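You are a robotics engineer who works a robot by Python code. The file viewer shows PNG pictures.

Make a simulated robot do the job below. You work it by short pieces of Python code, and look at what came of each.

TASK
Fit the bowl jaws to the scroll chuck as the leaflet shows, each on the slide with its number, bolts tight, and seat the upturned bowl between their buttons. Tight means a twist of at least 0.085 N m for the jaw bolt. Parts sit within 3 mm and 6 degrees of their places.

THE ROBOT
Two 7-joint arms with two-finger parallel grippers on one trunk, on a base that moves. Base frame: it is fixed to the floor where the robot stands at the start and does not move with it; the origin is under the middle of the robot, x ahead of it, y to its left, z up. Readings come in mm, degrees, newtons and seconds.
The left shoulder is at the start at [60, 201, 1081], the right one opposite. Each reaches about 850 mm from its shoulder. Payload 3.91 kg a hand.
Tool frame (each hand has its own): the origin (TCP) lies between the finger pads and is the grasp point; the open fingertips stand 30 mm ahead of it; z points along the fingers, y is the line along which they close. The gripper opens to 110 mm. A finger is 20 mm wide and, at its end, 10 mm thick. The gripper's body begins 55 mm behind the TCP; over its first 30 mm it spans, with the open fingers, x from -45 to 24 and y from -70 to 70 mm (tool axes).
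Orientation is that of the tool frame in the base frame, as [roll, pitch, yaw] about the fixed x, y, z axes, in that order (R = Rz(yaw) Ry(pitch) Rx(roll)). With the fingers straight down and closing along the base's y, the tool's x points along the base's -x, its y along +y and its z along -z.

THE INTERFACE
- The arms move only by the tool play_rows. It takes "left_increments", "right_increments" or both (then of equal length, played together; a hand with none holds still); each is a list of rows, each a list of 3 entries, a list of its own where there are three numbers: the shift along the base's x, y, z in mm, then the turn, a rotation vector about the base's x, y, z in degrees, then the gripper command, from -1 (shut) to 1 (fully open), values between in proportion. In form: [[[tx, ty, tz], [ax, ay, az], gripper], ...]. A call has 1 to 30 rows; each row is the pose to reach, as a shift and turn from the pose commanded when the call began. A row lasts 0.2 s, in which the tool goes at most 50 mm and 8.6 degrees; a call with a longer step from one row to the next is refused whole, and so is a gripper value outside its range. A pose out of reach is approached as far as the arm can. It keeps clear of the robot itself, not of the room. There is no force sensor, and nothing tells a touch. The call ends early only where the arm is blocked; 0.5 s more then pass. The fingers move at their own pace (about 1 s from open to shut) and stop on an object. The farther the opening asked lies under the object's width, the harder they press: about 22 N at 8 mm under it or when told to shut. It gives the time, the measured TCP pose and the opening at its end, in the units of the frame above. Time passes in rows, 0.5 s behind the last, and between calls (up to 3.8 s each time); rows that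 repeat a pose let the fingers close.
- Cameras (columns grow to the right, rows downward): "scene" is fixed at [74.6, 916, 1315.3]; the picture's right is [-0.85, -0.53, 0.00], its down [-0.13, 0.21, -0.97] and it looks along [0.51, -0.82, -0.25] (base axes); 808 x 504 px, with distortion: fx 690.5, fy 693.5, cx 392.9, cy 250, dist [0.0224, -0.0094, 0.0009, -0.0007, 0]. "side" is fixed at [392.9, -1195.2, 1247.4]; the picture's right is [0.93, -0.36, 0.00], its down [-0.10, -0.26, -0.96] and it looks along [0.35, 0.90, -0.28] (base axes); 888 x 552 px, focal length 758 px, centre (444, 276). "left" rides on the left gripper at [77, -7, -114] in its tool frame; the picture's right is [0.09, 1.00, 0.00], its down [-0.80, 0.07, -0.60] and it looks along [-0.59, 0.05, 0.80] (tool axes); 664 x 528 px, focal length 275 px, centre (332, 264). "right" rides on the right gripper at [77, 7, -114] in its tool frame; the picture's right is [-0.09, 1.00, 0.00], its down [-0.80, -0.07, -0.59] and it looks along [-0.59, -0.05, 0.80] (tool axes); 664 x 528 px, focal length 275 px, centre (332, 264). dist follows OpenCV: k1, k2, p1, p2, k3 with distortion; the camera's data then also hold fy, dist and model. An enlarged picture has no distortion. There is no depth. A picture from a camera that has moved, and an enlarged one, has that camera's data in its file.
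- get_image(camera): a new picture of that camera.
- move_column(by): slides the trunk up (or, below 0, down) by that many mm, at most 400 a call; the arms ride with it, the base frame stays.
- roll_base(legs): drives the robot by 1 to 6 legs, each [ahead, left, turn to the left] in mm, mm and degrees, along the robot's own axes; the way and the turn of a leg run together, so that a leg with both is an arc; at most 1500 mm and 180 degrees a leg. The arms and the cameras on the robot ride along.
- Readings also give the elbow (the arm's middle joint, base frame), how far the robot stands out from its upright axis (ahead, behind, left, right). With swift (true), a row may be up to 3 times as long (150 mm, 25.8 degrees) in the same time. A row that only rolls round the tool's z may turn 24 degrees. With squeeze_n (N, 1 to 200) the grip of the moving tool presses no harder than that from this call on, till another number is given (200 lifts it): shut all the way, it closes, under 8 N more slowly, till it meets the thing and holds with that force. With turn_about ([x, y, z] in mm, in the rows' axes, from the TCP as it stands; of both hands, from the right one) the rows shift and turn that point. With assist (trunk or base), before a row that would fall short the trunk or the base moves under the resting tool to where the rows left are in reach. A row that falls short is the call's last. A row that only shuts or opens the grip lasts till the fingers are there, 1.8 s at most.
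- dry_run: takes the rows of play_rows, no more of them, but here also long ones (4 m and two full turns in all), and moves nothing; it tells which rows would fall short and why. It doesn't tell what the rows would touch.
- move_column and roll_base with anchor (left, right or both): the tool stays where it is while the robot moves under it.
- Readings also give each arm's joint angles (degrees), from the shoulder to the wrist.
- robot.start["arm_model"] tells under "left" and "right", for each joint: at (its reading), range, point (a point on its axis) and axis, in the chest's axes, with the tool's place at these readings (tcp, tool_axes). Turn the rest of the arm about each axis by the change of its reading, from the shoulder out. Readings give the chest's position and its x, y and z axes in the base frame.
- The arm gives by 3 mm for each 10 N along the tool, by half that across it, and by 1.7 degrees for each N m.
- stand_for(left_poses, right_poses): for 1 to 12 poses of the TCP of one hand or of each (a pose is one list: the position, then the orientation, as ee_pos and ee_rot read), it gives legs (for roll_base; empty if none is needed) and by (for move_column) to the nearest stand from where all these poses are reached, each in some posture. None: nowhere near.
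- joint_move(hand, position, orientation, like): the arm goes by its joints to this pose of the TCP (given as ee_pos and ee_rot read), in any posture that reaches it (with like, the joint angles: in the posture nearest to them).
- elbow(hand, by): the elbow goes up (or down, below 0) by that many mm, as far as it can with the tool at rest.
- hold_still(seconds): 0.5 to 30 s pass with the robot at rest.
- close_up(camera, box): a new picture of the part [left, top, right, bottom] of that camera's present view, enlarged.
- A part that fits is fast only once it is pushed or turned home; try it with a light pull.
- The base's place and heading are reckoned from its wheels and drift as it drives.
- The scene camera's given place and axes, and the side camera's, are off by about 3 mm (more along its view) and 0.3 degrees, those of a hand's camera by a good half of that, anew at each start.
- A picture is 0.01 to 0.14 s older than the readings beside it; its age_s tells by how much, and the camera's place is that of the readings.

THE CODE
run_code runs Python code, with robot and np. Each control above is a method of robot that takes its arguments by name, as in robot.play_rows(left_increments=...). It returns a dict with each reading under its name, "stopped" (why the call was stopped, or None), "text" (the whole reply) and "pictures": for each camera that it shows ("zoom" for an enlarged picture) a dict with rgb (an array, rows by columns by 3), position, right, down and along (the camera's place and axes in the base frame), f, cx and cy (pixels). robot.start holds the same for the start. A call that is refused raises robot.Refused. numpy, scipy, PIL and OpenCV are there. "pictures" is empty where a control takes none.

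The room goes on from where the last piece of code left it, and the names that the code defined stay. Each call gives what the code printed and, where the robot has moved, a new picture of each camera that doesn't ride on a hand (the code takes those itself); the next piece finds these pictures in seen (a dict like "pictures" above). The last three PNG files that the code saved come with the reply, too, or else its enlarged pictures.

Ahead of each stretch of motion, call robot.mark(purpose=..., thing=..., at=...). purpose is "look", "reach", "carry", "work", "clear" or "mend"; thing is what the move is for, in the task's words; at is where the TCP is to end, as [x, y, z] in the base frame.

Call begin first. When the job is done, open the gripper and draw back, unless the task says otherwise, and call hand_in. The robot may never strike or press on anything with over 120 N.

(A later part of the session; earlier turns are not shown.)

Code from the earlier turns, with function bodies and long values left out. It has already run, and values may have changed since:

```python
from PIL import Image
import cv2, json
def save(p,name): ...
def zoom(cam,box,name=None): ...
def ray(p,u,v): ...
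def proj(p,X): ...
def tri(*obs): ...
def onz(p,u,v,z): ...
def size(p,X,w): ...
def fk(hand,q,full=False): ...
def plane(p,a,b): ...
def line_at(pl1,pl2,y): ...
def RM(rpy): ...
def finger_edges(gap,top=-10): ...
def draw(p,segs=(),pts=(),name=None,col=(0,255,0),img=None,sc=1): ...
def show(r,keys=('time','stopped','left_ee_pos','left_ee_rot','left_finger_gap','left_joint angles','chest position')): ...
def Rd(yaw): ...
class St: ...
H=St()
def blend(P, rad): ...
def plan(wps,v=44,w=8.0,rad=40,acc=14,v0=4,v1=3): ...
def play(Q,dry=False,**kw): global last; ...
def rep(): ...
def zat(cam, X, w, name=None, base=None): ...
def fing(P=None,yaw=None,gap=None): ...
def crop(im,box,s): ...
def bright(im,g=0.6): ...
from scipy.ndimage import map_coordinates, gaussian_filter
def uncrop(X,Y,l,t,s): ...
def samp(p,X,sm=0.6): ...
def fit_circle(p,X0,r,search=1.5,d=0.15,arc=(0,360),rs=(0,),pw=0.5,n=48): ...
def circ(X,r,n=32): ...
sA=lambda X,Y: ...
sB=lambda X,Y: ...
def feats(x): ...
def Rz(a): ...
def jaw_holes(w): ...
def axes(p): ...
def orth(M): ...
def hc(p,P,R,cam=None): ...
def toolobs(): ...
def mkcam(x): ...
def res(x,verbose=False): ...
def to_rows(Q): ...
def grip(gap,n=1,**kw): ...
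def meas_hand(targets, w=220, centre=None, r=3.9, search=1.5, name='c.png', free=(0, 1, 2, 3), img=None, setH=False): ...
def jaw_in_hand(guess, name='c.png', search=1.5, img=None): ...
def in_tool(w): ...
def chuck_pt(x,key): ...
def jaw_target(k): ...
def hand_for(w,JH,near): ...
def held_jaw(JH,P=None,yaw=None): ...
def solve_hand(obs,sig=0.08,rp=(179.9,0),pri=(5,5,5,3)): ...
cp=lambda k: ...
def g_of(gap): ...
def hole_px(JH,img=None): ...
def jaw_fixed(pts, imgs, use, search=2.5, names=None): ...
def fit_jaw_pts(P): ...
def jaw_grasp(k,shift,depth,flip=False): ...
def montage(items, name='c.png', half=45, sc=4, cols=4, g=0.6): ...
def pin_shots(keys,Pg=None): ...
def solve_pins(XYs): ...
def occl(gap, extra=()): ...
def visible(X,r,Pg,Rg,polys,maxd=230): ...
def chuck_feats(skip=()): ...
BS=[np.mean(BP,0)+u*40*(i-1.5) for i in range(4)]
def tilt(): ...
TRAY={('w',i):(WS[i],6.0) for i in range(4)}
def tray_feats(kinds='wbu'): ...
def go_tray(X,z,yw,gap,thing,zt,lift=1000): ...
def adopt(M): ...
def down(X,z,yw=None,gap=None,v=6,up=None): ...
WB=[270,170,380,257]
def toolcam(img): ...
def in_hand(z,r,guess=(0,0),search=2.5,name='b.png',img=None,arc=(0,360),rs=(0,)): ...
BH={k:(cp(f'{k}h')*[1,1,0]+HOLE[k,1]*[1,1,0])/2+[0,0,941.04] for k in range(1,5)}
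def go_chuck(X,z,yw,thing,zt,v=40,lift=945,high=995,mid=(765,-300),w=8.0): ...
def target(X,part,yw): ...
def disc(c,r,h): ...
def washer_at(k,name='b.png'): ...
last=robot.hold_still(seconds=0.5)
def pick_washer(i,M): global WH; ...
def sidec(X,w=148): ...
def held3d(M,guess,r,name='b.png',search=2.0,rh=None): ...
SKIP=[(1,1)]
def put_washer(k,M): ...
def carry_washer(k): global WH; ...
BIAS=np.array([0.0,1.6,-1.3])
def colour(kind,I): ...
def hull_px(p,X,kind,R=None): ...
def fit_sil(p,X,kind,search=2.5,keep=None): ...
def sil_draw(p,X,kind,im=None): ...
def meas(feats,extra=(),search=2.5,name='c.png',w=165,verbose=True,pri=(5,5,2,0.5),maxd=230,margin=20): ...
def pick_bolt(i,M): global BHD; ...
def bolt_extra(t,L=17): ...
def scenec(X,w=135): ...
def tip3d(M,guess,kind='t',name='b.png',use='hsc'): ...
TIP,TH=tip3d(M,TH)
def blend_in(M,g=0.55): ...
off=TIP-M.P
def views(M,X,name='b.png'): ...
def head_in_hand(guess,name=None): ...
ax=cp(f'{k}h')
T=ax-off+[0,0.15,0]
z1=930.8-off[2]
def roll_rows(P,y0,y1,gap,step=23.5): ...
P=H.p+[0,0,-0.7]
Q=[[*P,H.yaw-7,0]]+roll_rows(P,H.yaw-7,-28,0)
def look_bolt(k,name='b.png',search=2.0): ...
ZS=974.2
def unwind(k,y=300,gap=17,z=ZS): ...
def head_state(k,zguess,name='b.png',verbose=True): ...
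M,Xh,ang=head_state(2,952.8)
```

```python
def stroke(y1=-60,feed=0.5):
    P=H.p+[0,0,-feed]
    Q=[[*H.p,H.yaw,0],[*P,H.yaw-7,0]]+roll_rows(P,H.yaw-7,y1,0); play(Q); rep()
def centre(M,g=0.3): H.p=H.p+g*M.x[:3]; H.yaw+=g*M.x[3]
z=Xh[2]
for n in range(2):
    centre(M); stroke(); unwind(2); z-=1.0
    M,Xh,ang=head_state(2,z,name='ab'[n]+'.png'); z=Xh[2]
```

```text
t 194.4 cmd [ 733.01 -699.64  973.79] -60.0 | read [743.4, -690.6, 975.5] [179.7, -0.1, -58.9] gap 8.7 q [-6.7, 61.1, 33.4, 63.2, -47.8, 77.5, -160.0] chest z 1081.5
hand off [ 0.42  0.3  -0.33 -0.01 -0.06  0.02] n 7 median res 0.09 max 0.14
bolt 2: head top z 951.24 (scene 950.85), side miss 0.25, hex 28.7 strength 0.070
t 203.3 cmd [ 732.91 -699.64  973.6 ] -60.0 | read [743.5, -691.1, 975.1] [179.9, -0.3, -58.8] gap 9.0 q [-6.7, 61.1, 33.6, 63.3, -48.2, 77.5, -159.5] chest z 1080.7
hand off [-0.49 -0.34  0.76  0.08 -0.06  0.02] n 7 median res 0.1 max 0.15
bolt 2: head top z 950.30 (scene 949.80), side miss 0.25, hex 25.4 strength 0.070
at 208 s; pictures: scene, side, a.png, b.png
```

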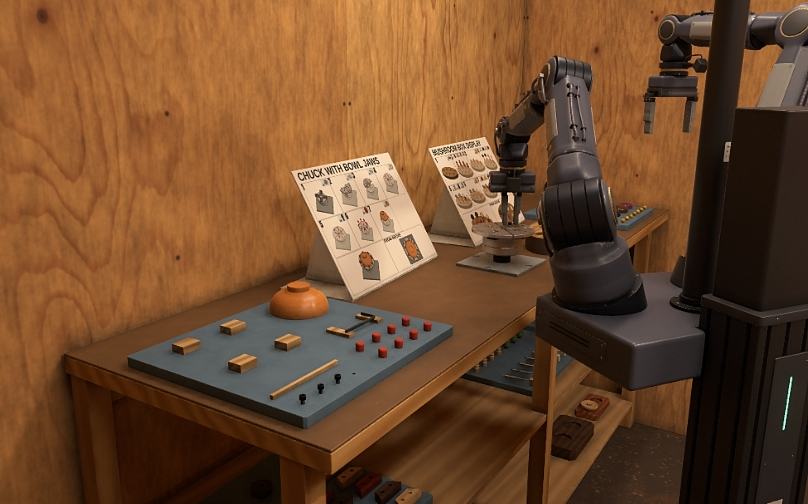

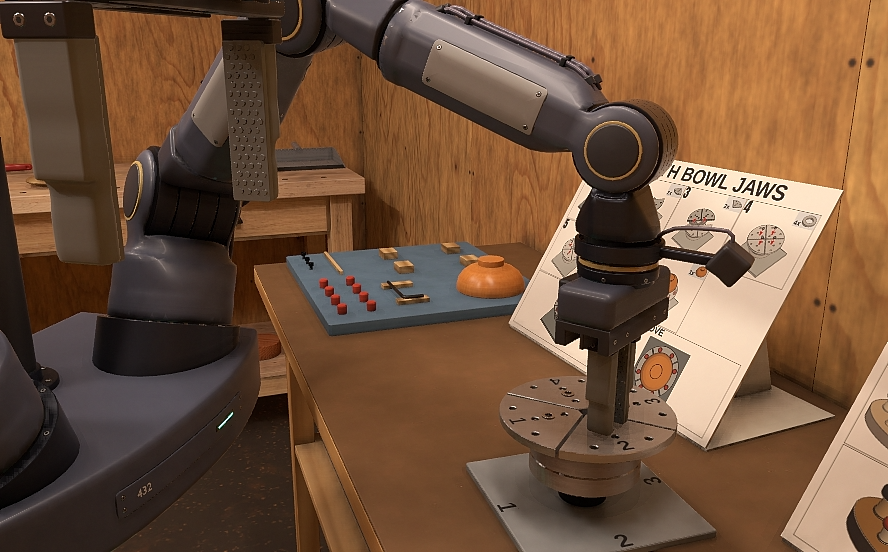

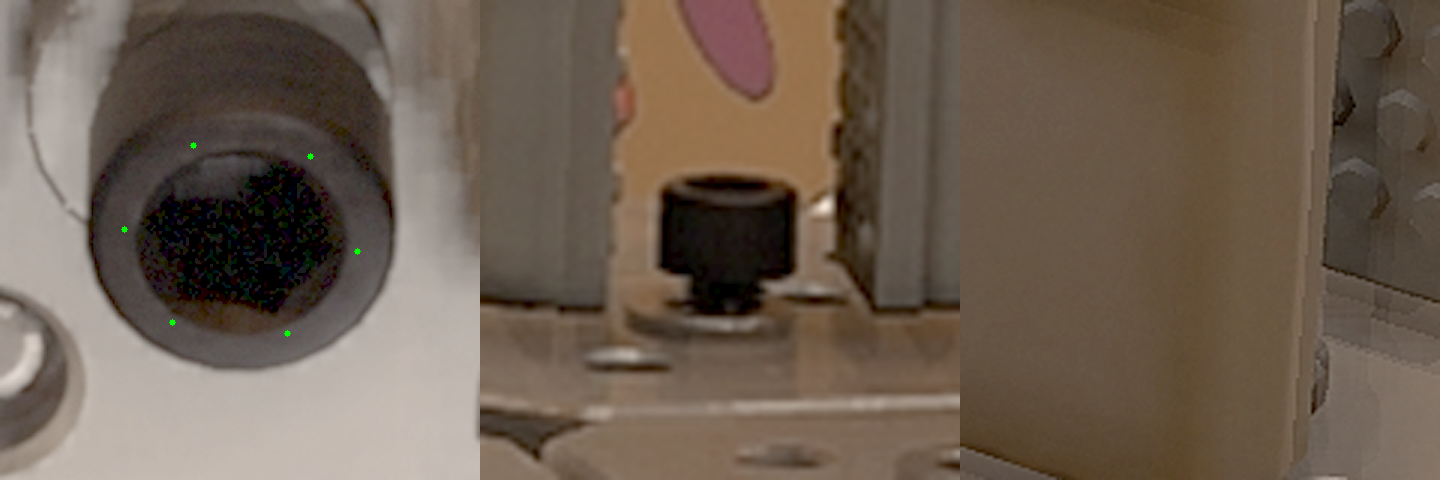

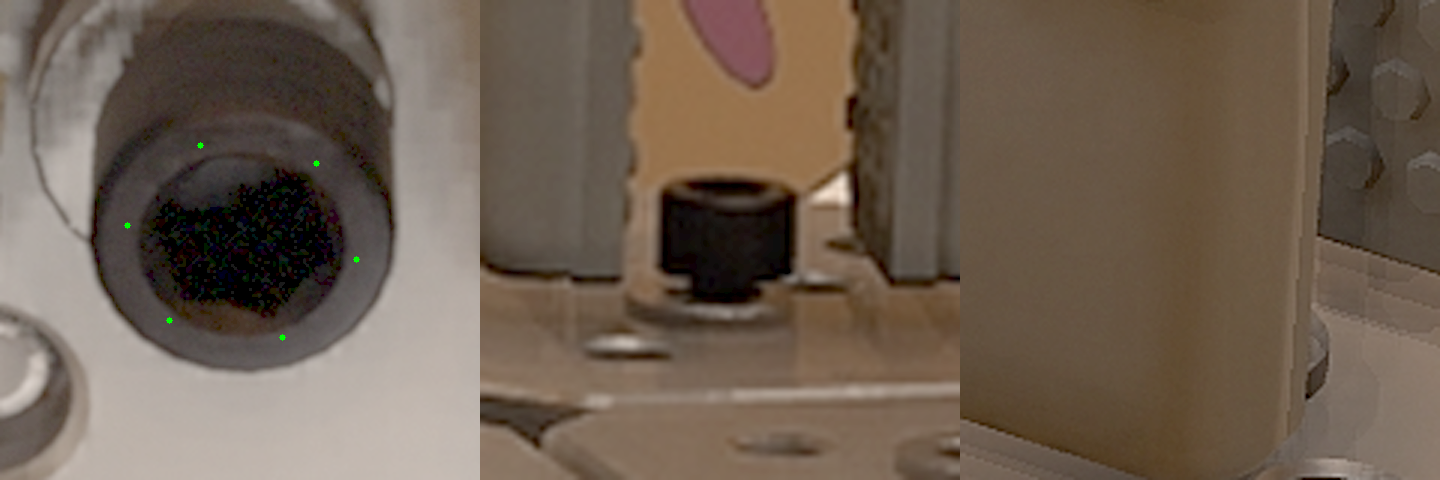

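```python
centre(M); P0_=H.p.copy()
play([[*H.p,H.yaw,0]]); 
M=meas(chuck_feats(SKIP),extra=[disc([0,0,24],5,8)],name=None,search=2); h0=head_in_hand(np.array([0,0,24.])); print('z',M.P[2],h0)
z0=M.P[2]
play([[*(P0_+[0,0,-dz]),H.yaw-da,0] for dz,da in((2.5,2),(5,4),(7.5,6))]); rep()
Hs=H.p.copy(); H.p=P0_.copy()
M=meas(chuck_feats(SKIP),extra=[disc([0,0,24],5,8)],name=None,search=2); h1=head_in_hand(np.array([0,0,24.]),'b.png'); print('z',M.P[2],'cmd',Hs[2],h1)
H.p=Hs; V=views(M,BH[2]+[0,0,6],'a.png')
```

```text
hand off [ 0.52  0.04  0.    0.15 -0.04  0.01] n 6 median res 0.09 max 0.16
z 974.4337535924274 [-0.1  -0.14 24.  ]
t 209.6 cmd [ 732.63 -699.83  966.93] 294.02 | read [743.6, -692.4, 973.9] [179.6, -0.1, -64.9] gap 9.0 q [-39.0, 61.9, -34.4, 62.6, 12.4, 67.9, 163.1] chest z 1082.6
hand off [ 0.6  -0.17 -1.74  0.08 -0.07 -0.01] n 7 median res 0.07 max 0.24
z 972.6872628797558 cmd 966.9290529546536 [-1.31  0.06 24.  ]
at 210 s; pictures: scene, side, b.png, a.png
```

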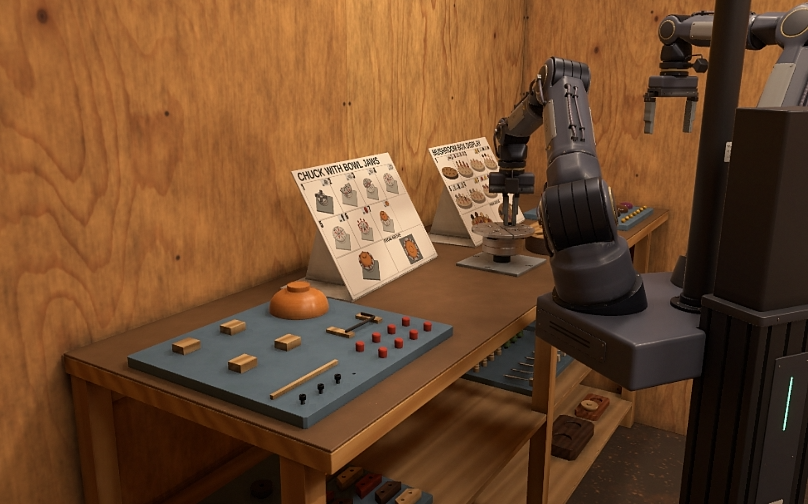

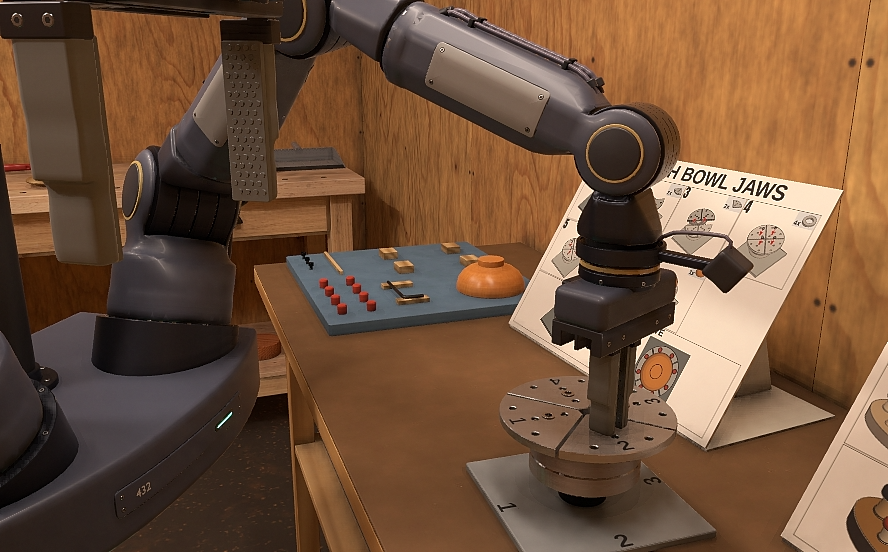

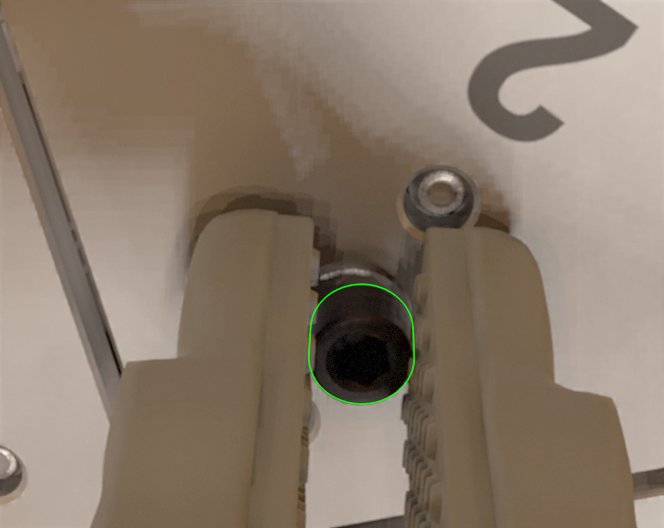

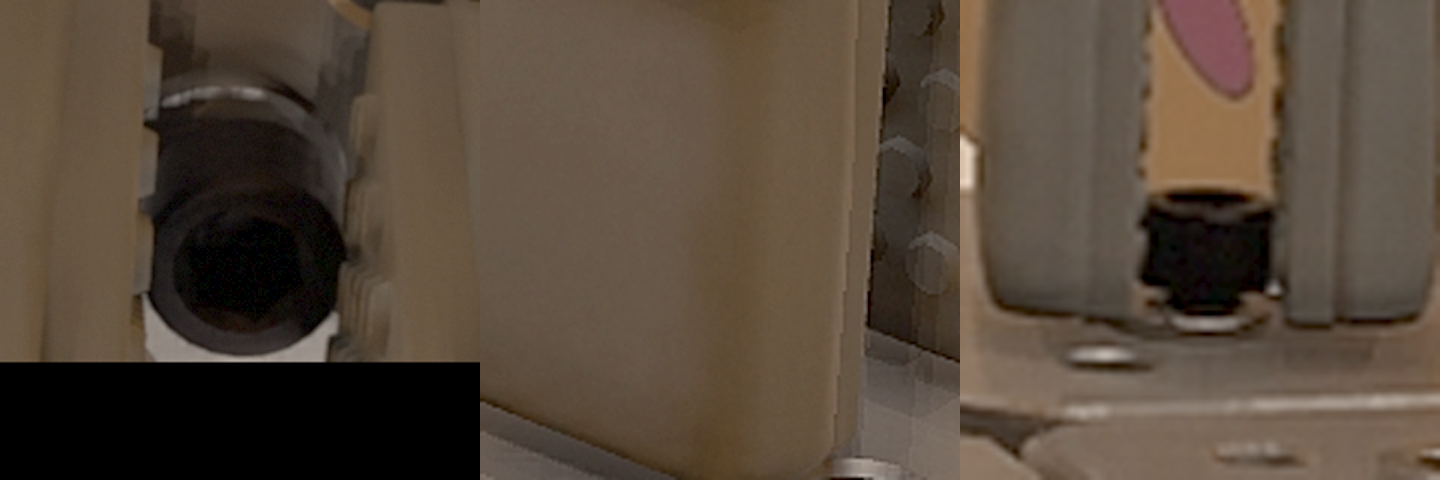

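```python
Pu=H.p.copy(); Pu[2]=977.2
play([[*Pu[:2],z,H.yaw,0] for z in (970.5,974,976,977.2)]); rep()
Hs=H.p.copy(); H.p=H.p+[0,0,-3]
M=meas(chuck_feats(SKIP),extra=[disc([0,0,24],5,8)],name=None,search=2); h2=head_in_hand(np.array([0,0,24.]),'b.png'); print('z',M.P[2],'cmd',Hs[2],h2)
H.p=Hs; V=views(M,BH[2]+[0,0,6],'a.png')
```

```text
t 210.5 cmd [ 732.63 -699.83  977.2 ] 294.02 | read [743.6, -692.5, 973.9] [179.7, 0.0, -64.8] gap 8.9 q [-39.3, 61.6, -34.6, 63.1, 12.3, 67.9, 163.2] chest z 1081.9
hand off [ 0.57 -0.22 -1.5   0.12 -0.07 -0.  ] n 7 median res 0.09 max 0.21
z 972.6974091463966 cmd 977.2 [-1.34  0.04 24.  ]
at 211 s; pictures: scene, side, b.png, a.png
```

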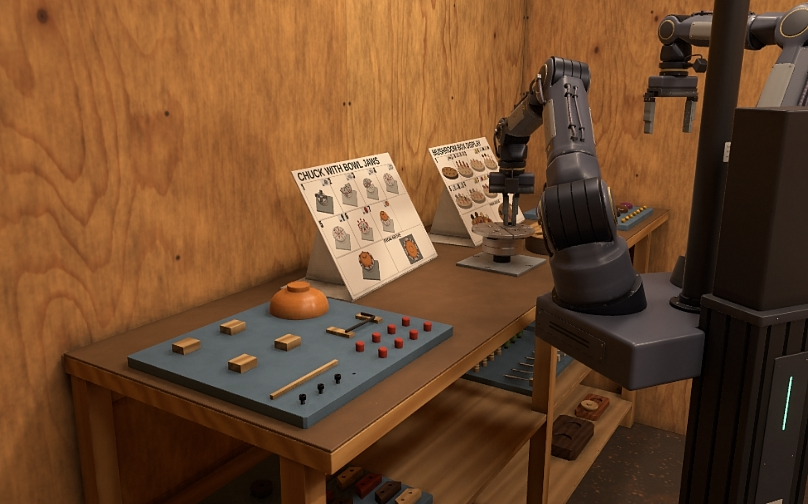

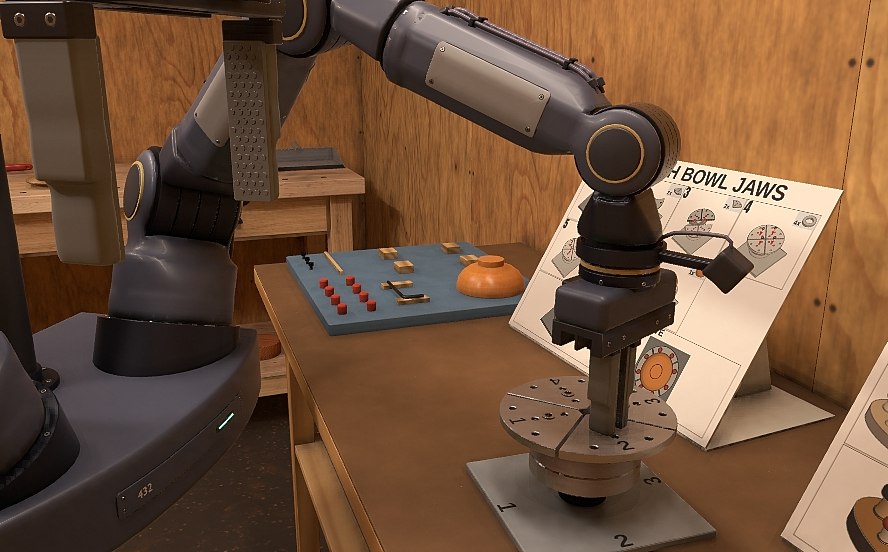

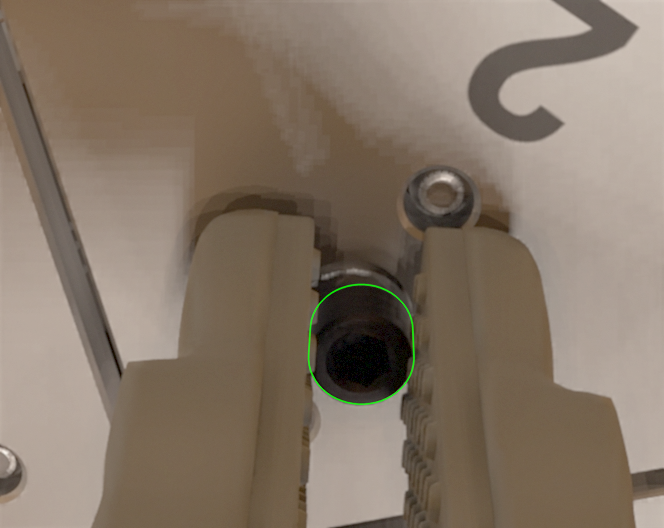

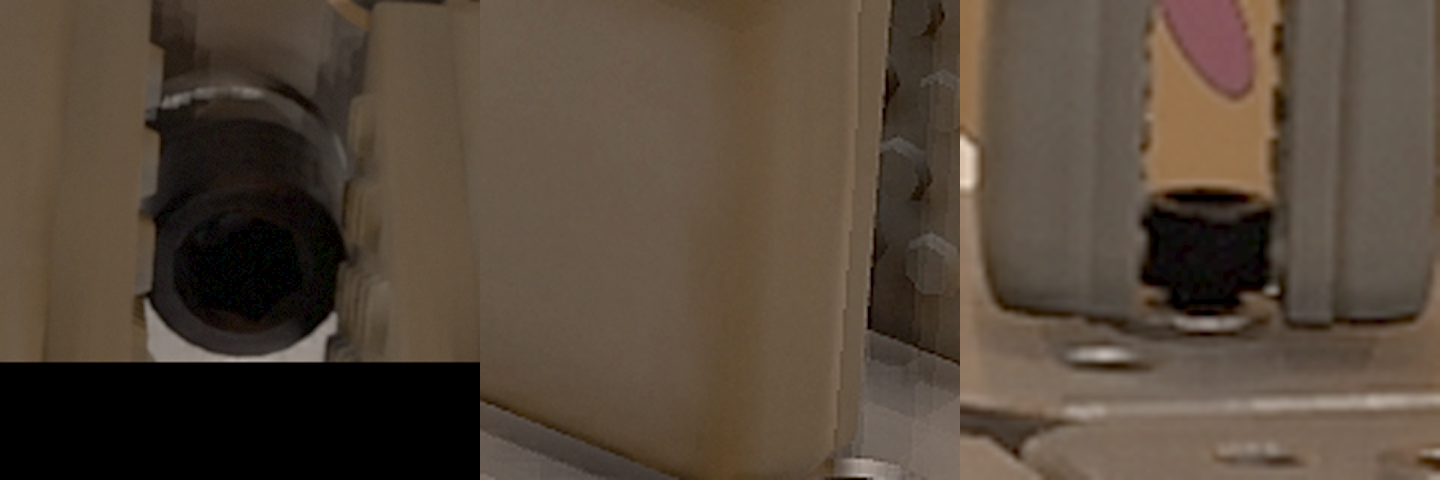

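```python
ax=cp('2h'); P=np.array([ax[0]-0.3,ax[1],974.3])
play([[*H.p[:2],974.3,H.yaw,0],[*H.p[:2],974.3,H.yaw,15],[*P,300,15]])
stroke(); unwind(2)
M,Xh,ang=head_state(2,949.3,name='a.png')
def avg(cam,X,w,n=4):
    ps=[zat(cam,X,w) for _ in range(n)]; q=dict(ps[0]); q['rgb']=np.mean([p['rgb'] for p in ps],0).round().astype(np.uint8); return q
KA=avg('scene',[756,-55,877],135); KB=avg('side',[756,-55,877],148)
Image.fromarray(bright(crop(KA['rgb'],(280,170,530,330),5),.5)).save('b.png')
Image.fromarray(bright(crop(KB['rgb'],(330,200,610,350),5),.5)).save('c.png')
```

```text
t 216.6 cmd [ 732.48 -699.73  973.8 ] -60.0 | read [743.4, -690.8, 973.7] [179.7, 0.0, -58.8] gap 8.7 q [-6.4, 61.5, 34.1, 63.2, -48.4, 77.8, -159.5] chest z 1083.3
hand off [ 0.11  0.62  0.31 -0.13 -0.07  0.03] n 7 median res 0.1 max 0.14
bolt 2: head top z 949.25 (scene 948.77), side miss 0.25, hex 10.9 strength 0.051
at 221 s; pictures: scene, side, a.png, b.png, c.png
```

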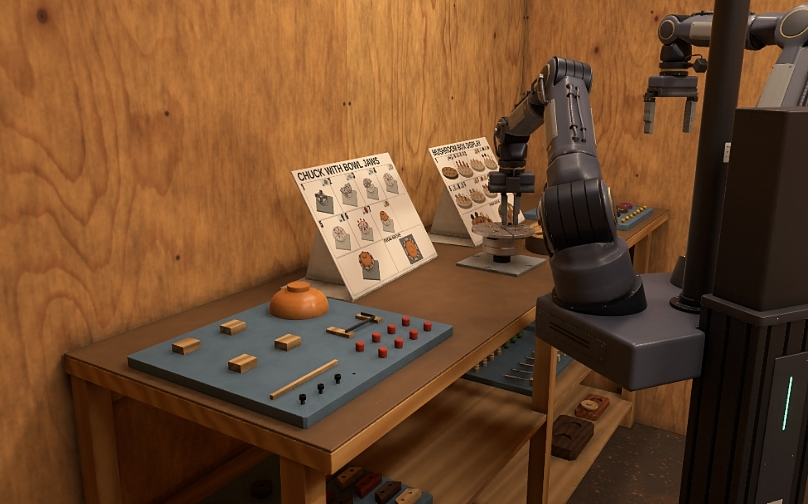

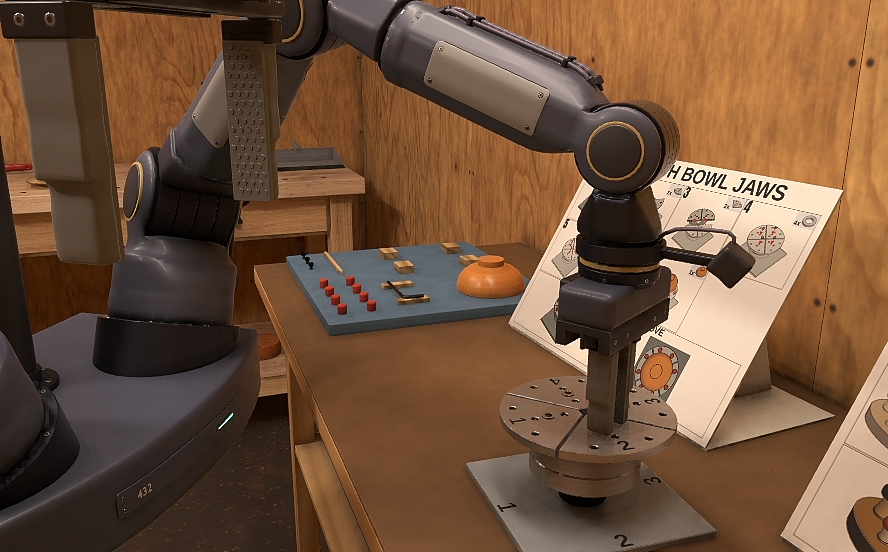

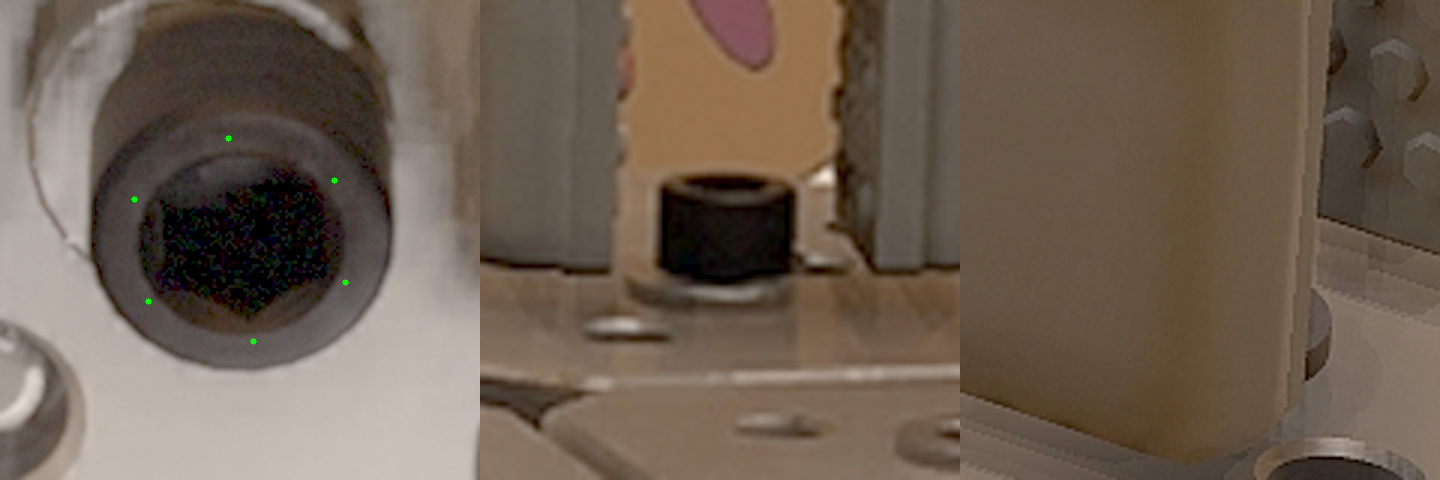

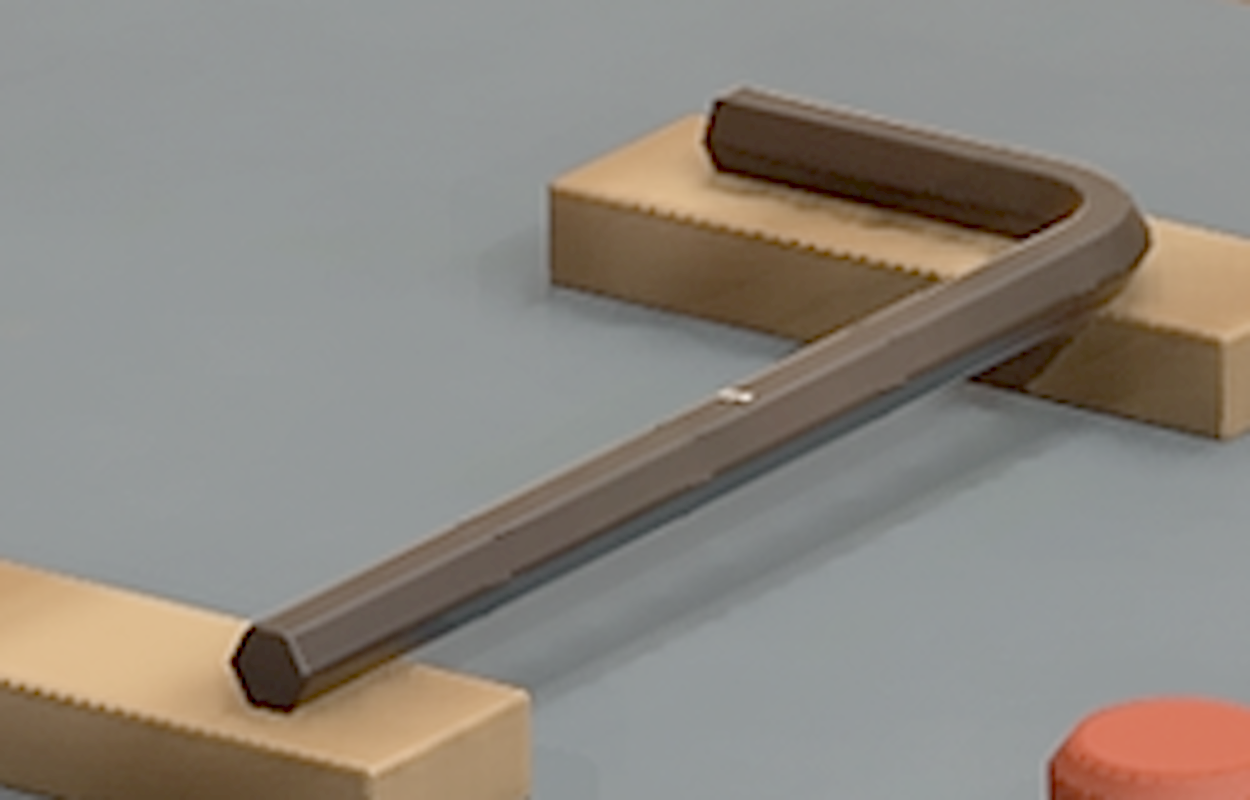

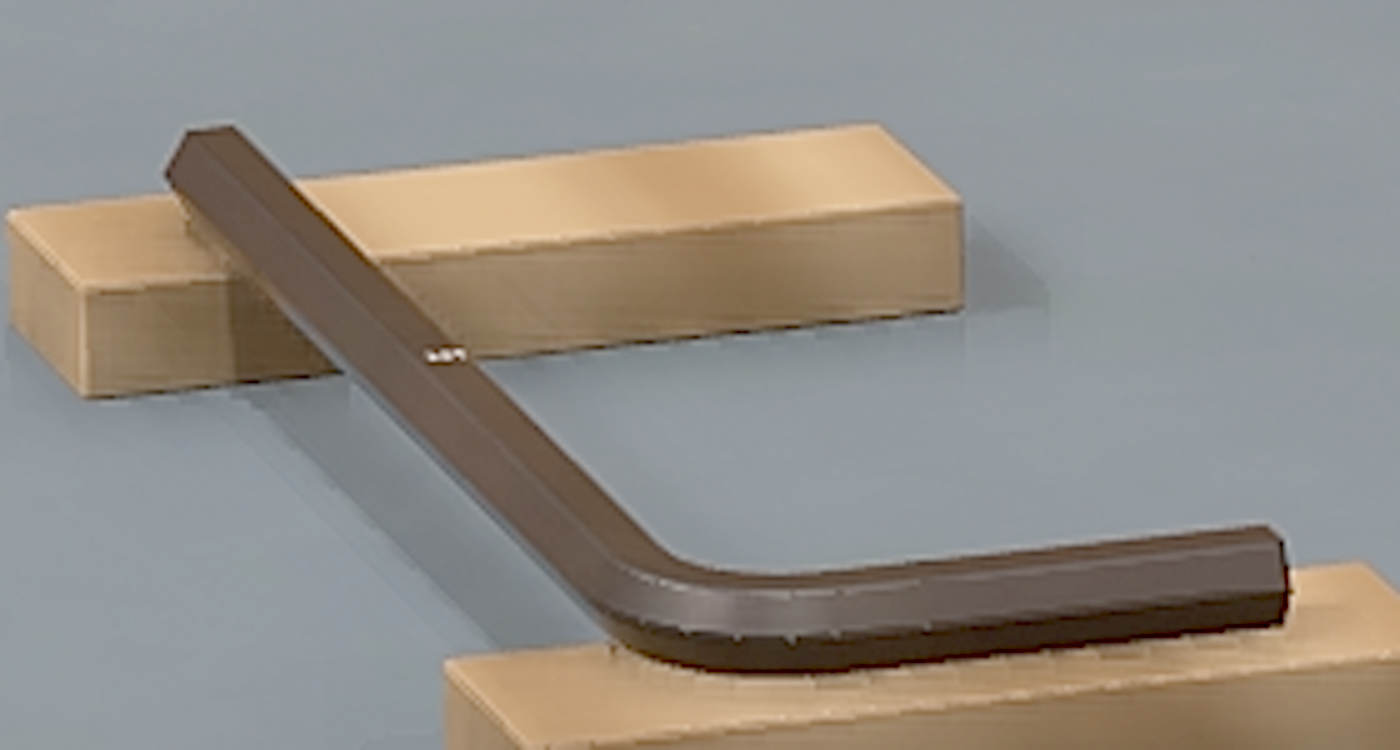

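```python
def hand_avg(box,n=6):
    ps=[zoom('left',box) for _ in range(n)]; q=dict(ps[0]); q['rgbf']=np.mean([p['rgb'] for p in ps],0); q['rgb']=q['rgbf'].round().astype(np.uint8); return q
def hex_fit(h,X,name=None,af=5.15,dz=-0.45):
    # rectifies the head's top and fits a hexagon (centre free) to the dark socket
    g=np.arange(-6,6.001,0.03); G=np.stack(np.meshgrid(g,-g),-1); P=np.concatenate([G,np.zeros(G.shape[:2]+(1,))+dz],-1)+X
    uv=proj(h,P.reshape(-1,3)); I=h.get('rgbf',h['rgb'].astype(float)).sum(-1); I=gaussian_filter(I,0.7)
    R_=np.log(map_coordinates(I,[uv[:,1],uv[:,0]],order=1).reshape(G.shape[:2])+12)
    t=np.linspace(-1.15,1.15,9); best=[]
    for a in np.arange(0,60,0.5):
        n=np.radians(a+30+60*np.arange(6)); N=np.stack([np.cos(n),np.sin(n)],1); Tn=np.stack([-np.sin(n),np.cos(n)],1)
        E=N[:,None]*af/2+Tn[:,None]*t[None,:,None]; sc=[]
        C=np.stack(np.meshgrid(np.arange(-.45,.46,.075),np.arange(-.45,.46,.075)),-1).reshape(-1,1,1,2)
        f=lambda o:map_coordinates(R_,[((6-(C+E+o*N[:,None])[...,1])/0.03).ravel(),(((C+E+o*N[:,None])[...,0]+6)/0.03).ravel()],order=1).reshape(len(C),-1)
        s=np.clip(f(0.13)-f(-0.13),-0.1,0.6).mean(1); best.append((s.max(),a,C[s.argmax(),0,0]))
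    s,a,c=max(best,key=lambda b:b[0])
    im=np.clip((R_-R_[150:250,150:250].min())/2.0,0,1); im=np.repeat((im*255).astype(np.uint8)[...,None],3,2).copy()
    for j in range(6):
        e=c+af/np.sqrt(3)*np.array([np.cos(np.radians(a+60*j)),np.sin(np.radians(a+60*j))]); cv2.circle(im,(int((e[0]+6)/.03),int((6-e[1])/.03)),2,(0,255,0),-1)
    if name: Image.fromarray(im).save(name)
    return a,s,im
def hex_now(k,zguess):
    M=meas(chuck_feats(SKIP),extra=[disc([0,0,H.p[2]-zguess],5,8)],name=None,search=2,verbose=False)
    ax=cp(f'{k}h'); X=np.array([ax[0],ax[1],zguess]); h=hc(hand_avg(WB),M.P,M.R)
    c,_=fit_sil(h,X,'b',2.0,keep=lambda n:n[:,1]>0.3); a,s,im=hex_fit(h,c)
    print(f'hex corner at {a:.1f} score {s:.2f}; head off axis',(c-X)[:2],'hand yaw',round(M.yaw,2),'cmd',round(H.yaw,2),'z',M.P[2].round(2)); return a,im,M
IM=[hex_now(2,949.1)[1]]
centre(M)
P=H.p+[0,0,-0.2]
play([[*H.p,H.yaw,0],[*P,H.yaw-7,0]]+roll_rows(P,H.yaw-7,30,0),squeeze_n=8); rep()
IM.append(hex_now(2,948.7)[1])
play([[*P,H.yaw-3,0]]+roll_rows(P,H.yaw-3,-60,0,step=12),squeeze_n=200); rep()
IM.append(hex_now(2,948.7)[1])
grip(17); IM.append(hex_now(2,948.7)[1])
Image.fromarray(np.hstack(IM)).save('a.png')
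M,Xh,ang=head_state(2,948.7)
```

```text
hex corner at 8.0 score 0.25; head off axis [0.16 0.21] hand yaw 299.87 cmd 300.0 z 974.51
t 225.1 cmd [ 732.81 -699.54  974.09] 30.0 | read [741.9, -692.2, 974.7] [179.9, -0.2, 30.9] gap 9.5 q [-13.2, 58.5, 19.8, 63.3, -36.9, 73.2, -74.6] chest z 1080.9
hex corner at 44.5 score 0.39; head off axis [0.47 0.36] hand yaw 30.04 cmd 30.0 z 973.79
t 227.4 cmd [ 732.81 -699.54  974.09] -60.0 | read [742.5, -692.3, 974.9] [179.9, 0.0, -59.0] gap 8.8 q [-6.7, 61.5, 33.8, 62.8, -48.3, 78.0, -159.8] chest z 1080.9
hex corner at 27.5 score 0.29; head off axis [ 0.33 -0.04] hand yaw -59.99 cmd -60.0 z 973.6
hex corner at 28.5 score 0.30; head off axis [ 0.32 -0.02] hand yaw -60.1 cmd -60.0 z 973.92
hand off [ 0.27 -0.79 -0.18 -0.11 -0.06  0.03] n 7 median res 0.07 max 0.15
bolt 2: head top z 948.35 (scene 947.85), side miss 0.25, hex 31.7 strength 0.071
at 228 s; pictures: scene, side, a.png, b.png
```

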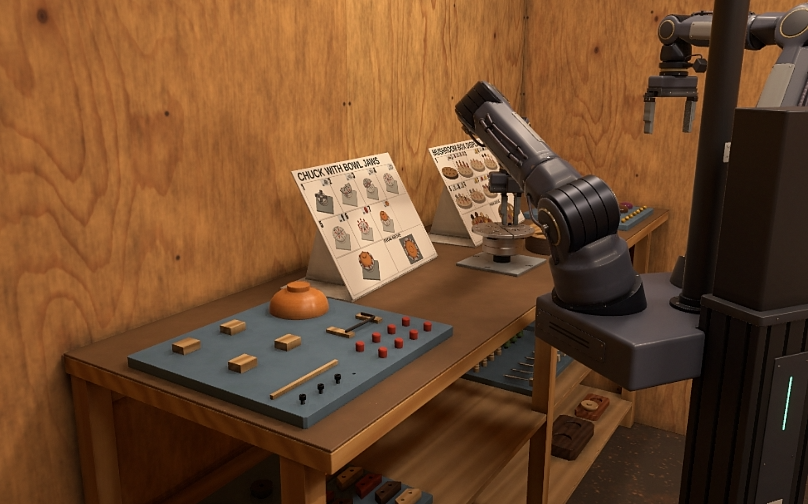

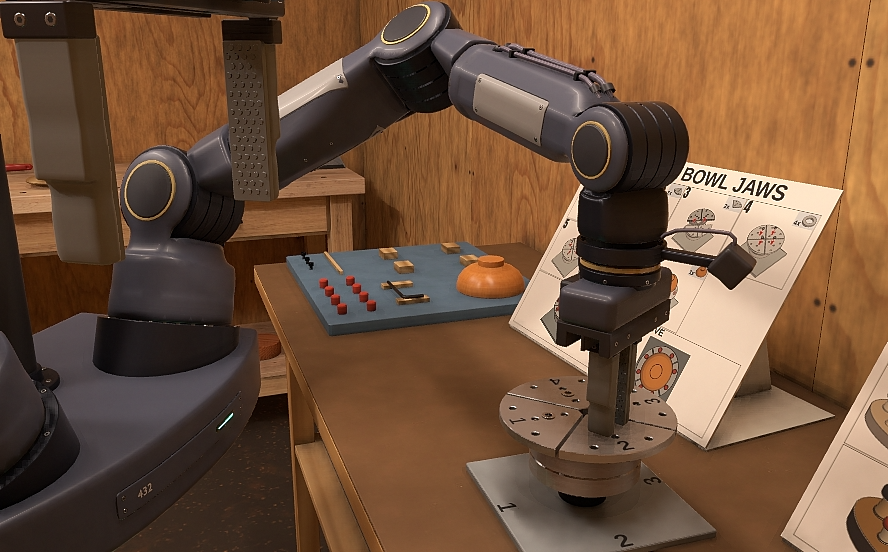

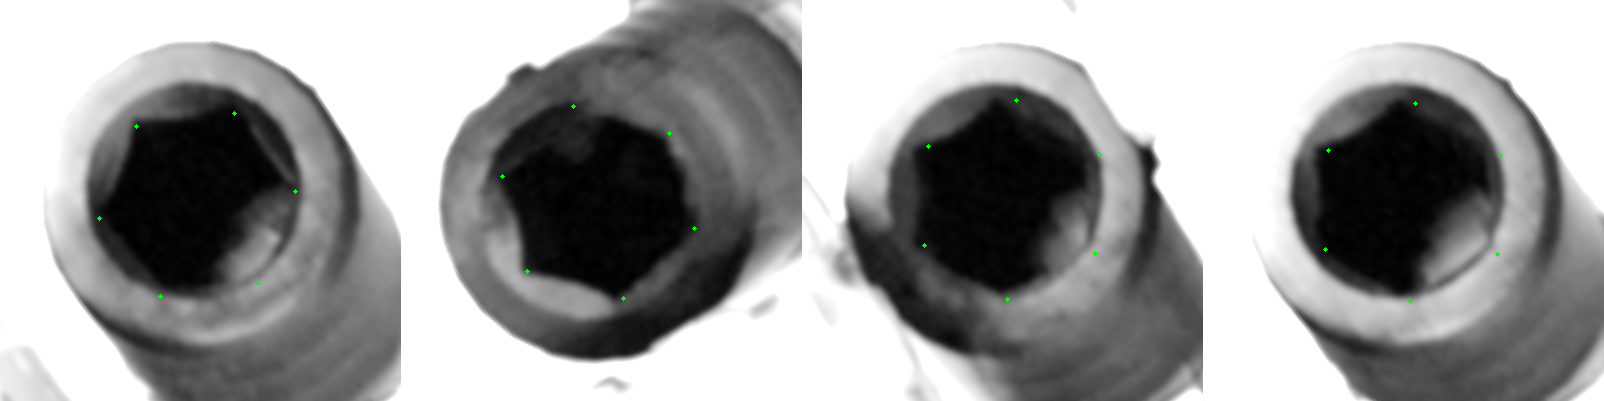

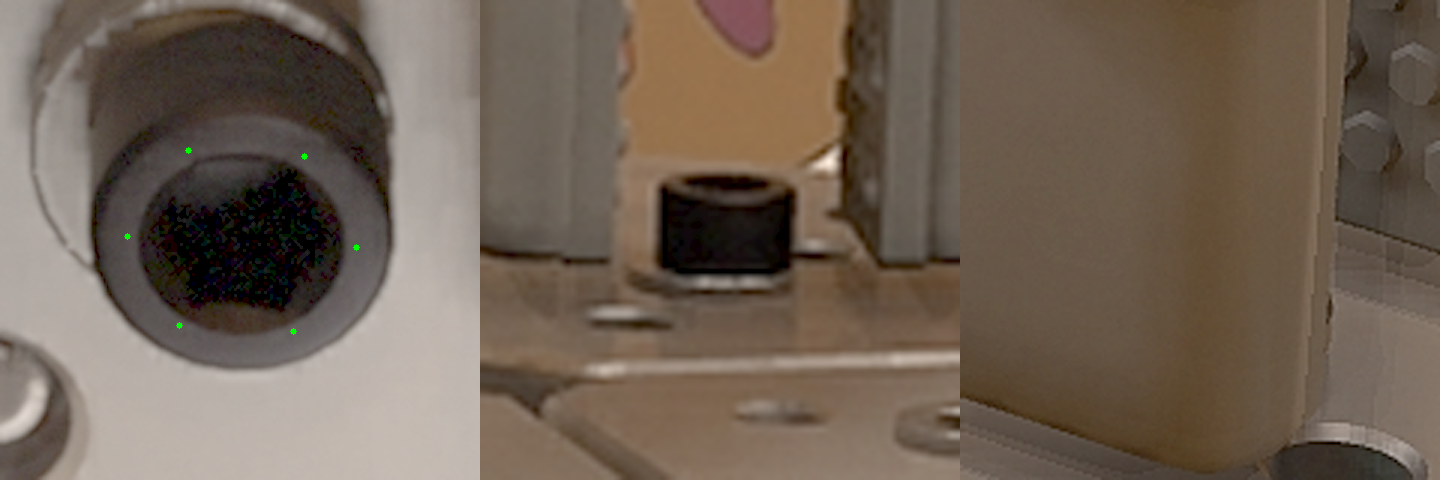

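```python
centre(M); ax=cp('2h'); P=np.array([ax[0],ax[1],974.0])
play([[*P,H.yaw+7,17]]+roll_rows(P,H.yaw+7,-10,17)+[[*P,-10,0]]+roll_rows(P,-10,-60,0,step=10)); rep()
IM=[hex_now(2,948.3)[1]]
grip(17); IM.append(hex_now(2,948.3)[1])
Image.fromarray(np.hstack(IM)).save('a.png')
M,Xh,ang=head_state(2,948.3)
```

```text
t 231.5 cmd [ 732.78 -699.73  974.  ] -60.0 | read [742.3, -691.8, 974.7] [179.6, 0.4, -58.8] gap 8.7 q [-6.7, 61.4, 34.0, 62.6, -48.0, 78.4, -159.9] chest z 1079.7
hex corner at 15.0 score 0.29; head off axis [0.2  0.11] hand yaw -59.9 cmd -60.0 z 973.35
hex corner at 12.5 score 0.30; head off axis [0.18 0.13] hand yaw -59.89 cmd -60.0 z 973.75
hand off [ 0.44 -0.19 -0.25  0.11 -0.07  0.02] n 7 median res 0.1 max 0.21
bolt 2: head top z 948.30 (scene 947.83), side miss 0.22, hex 22.9 strength 0.069
at 233 s; pictures: scene, side, a.png, b.png
```

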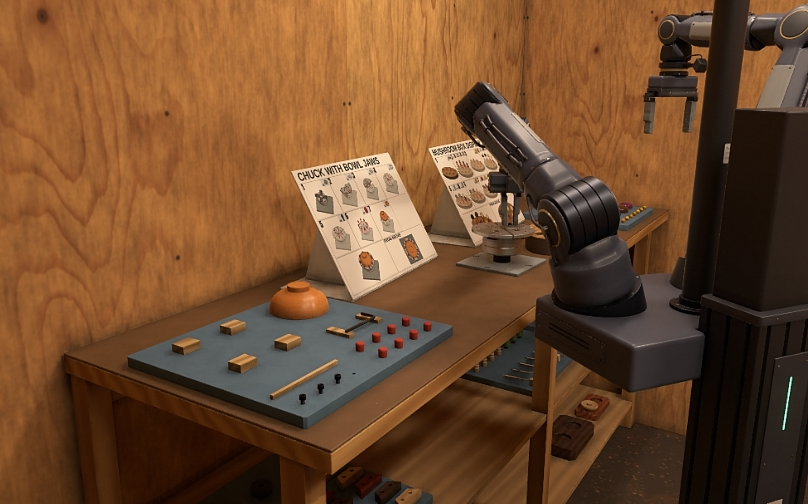

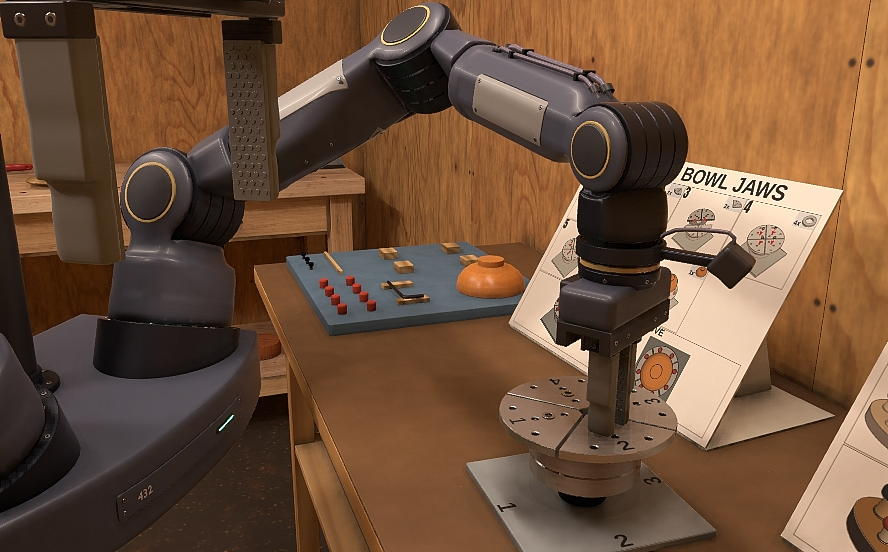

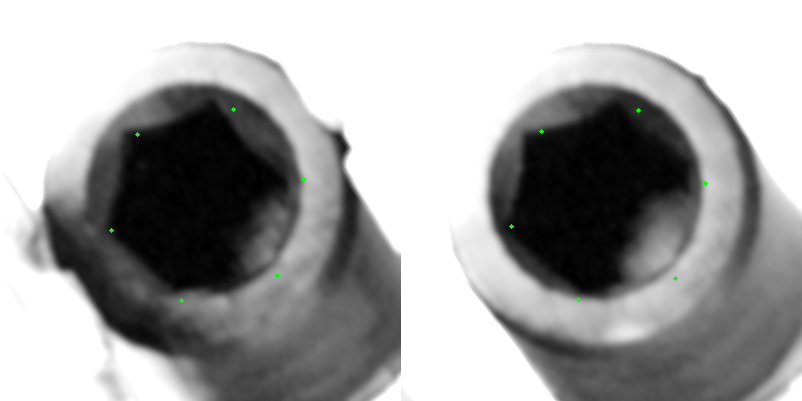

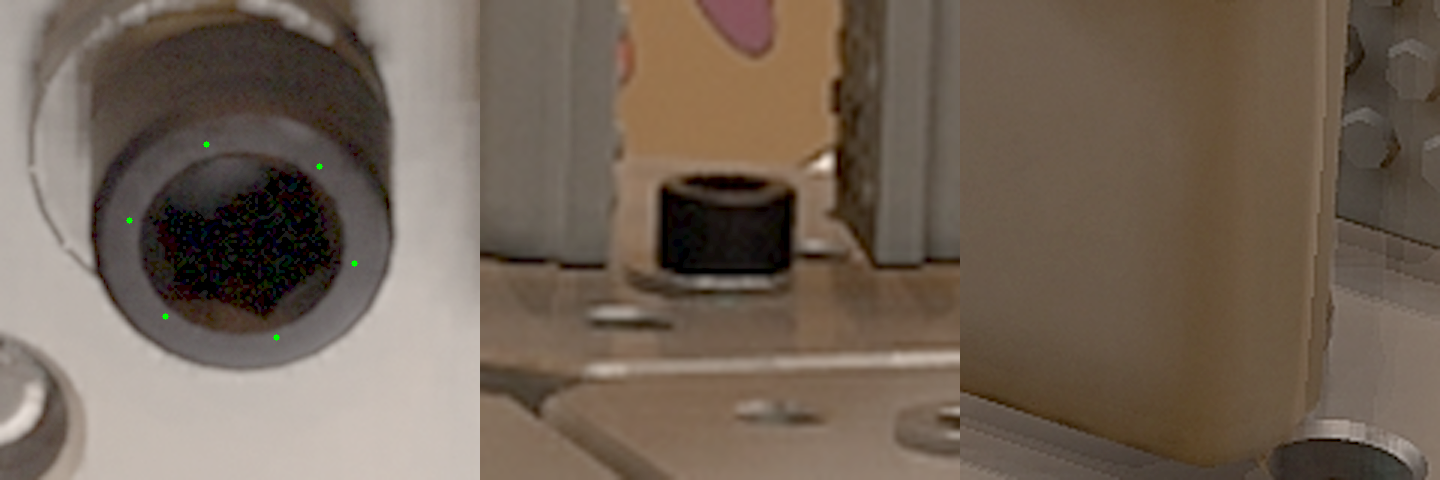

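```python
HEX={2:18.5}; centre(M,0.5)
def go_tray(X,z,yw,gap,thing,zt,lift=1000):
    robot.mark(purpose='reach',thing=thing,at=[float(X[0]),float(X[1]),float(zt)])
    y0=H.yaw; f=(-330-H.p[1])/(X[1]-H.p[1])
    Q=plan([[H.p[0],H.p[1],lift,y0,H.gap],[760,-330,lift-5,y0+(yw-y0)*f,gap],[X[0]+3,X[1]-40,z+32,yw-(yw-y0)*.03,gap],[X[0],X[1],z+16,yw,gap],[X[0],X[1],z,yw,gap]],rad=[14,150,30,9],v=46,w=8.3,v0=4,acc=14,v1=2)
    r=play(Q,dry=True); print(len(Q)); assert 'every row' in r['text']
    play(Q); rep()
H.p=H.p-BIAS
go_tray(BS[0],917,128,20,'jaw bolt',905)
M=meas(tray_feats('bu'),search=3,maxd=260); print(M.err)
```

```text
every row is in reach
28
t 239.8 cmd [651.84 229.79 917.  ] 128.0 | read [649.5, 239.5, 916.2] [179.9, 0.1, 129.0] gap 18.8 q [90.3, 33.0, -16.7, 70.5, 16.0, 58.6, -125.9] chest z 1080.4
hand off [ 1.18  0.41  0.04  0.   -0.    0.  ] n 1 median res 0.0 max 0.0
{('b', 0): array([-0., -0.])}
at 240 s; pictures: scene, side, c.png
```

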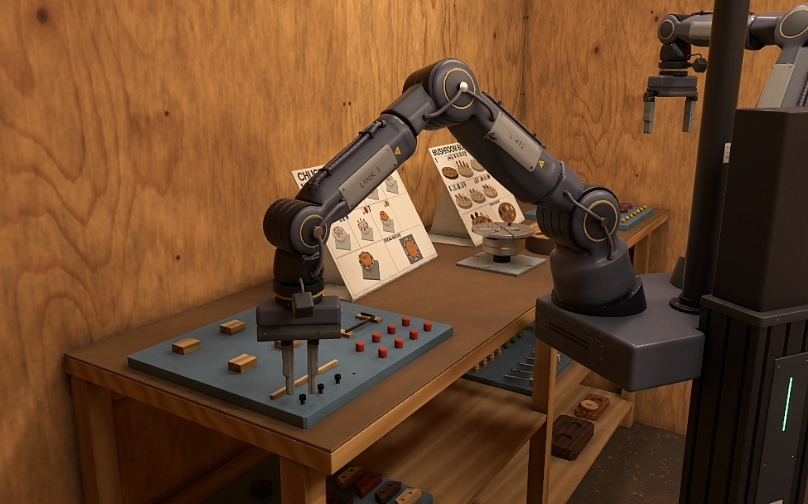

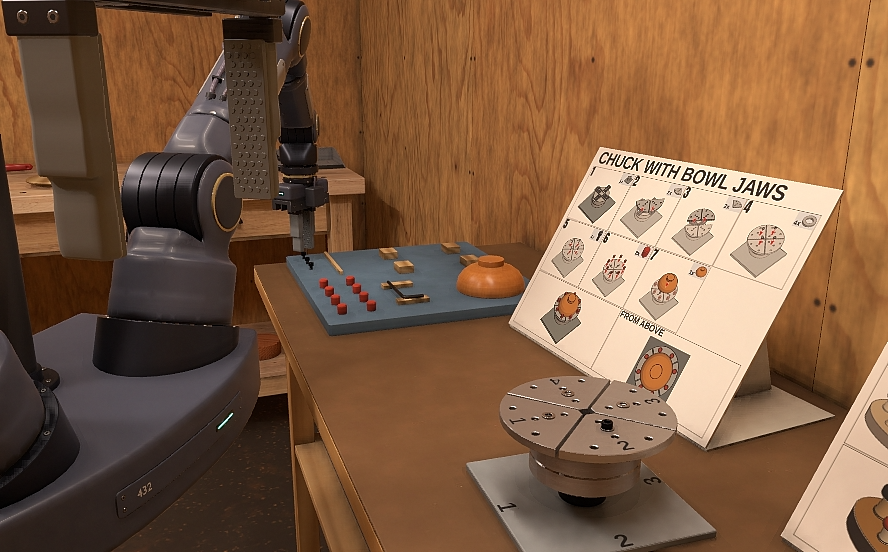

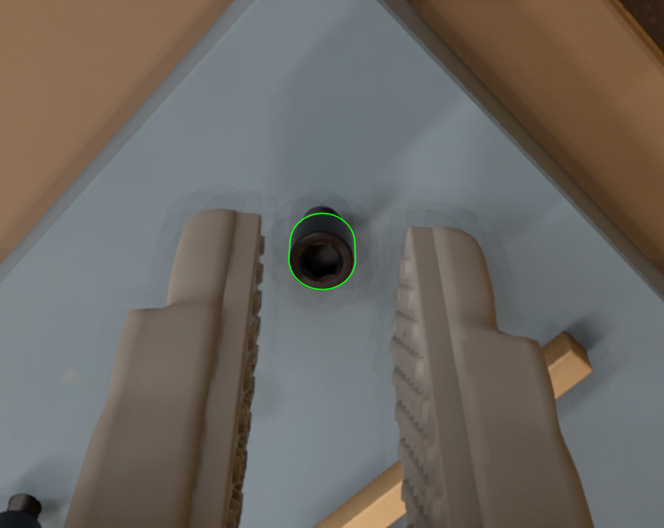

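```python
def meas_tray(search=2.5,name=None):
    z=H.p[2]; H.p[2]=0.5*z+0.5*(last['left_ee_pos'][2]+0.3); dz=H.p[2]-z
    M=meas(tray_feats('bu'),search=search,maxd=260,pri=(5,5,0.5,0.3),name=name); H.p[2]=z; M.x[2]+=dz; return M
def pick_bolt(i,M):
    global BHD
    blend_in(M,0.75); X=BS[i]
    play(down(X,904.8))
    M=meas_tray(1.8); e=X-M.P
    if np.linalg.norm(e[:2])>0.9 or abs(M.P[2]-904.8)>1.0:
        blend_in(M,0.7); rows=[[X[0],X[1],904.8,H.yaw,H.gap],[X[0],X[1],904.8,H.yaw,0]]
    else: blend_in(M,0.4); rows=[[*H.p,H.yaw,0]]
    play(rows,squeeze_n=200); rep(); del TRAY['b',i]
    BHD=head_in_hand(np.array([0,0,H.p[2]-X[2]]),'b.png'); print('in hand',BHD)
pick_bolt(0,meas_tray(3))
a=zat('scene',BS[0]+[0,0,3],135); Image.fromarray(bright(crop(a['rgb'],(304,170,504,337),3),.6)).save('a.png')
```

```text
hand off [ 1.29  0.3   0.    0.   -0.    0.  ] n 1 median res 0.0 max 0.0
hand off [ 0.06 -0.25  0.   -0.    0.    0.  ] n 1 median res 0.0 max 0.0
t 241.5 cmd [651.86 229.69 904.72] 128.0 | read [647.5, 238.7, 904.3] [-180.0, 0.1, 129.0] gap 8.8 q [90.6, 34.0, -16.5, 71.0, 16.2, 57.2, -126.2] chest z 1080.4
in hand [ 0.36 -0.13 23.74]
at 242 s; pictures: scene, side, b.png, a.png
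```

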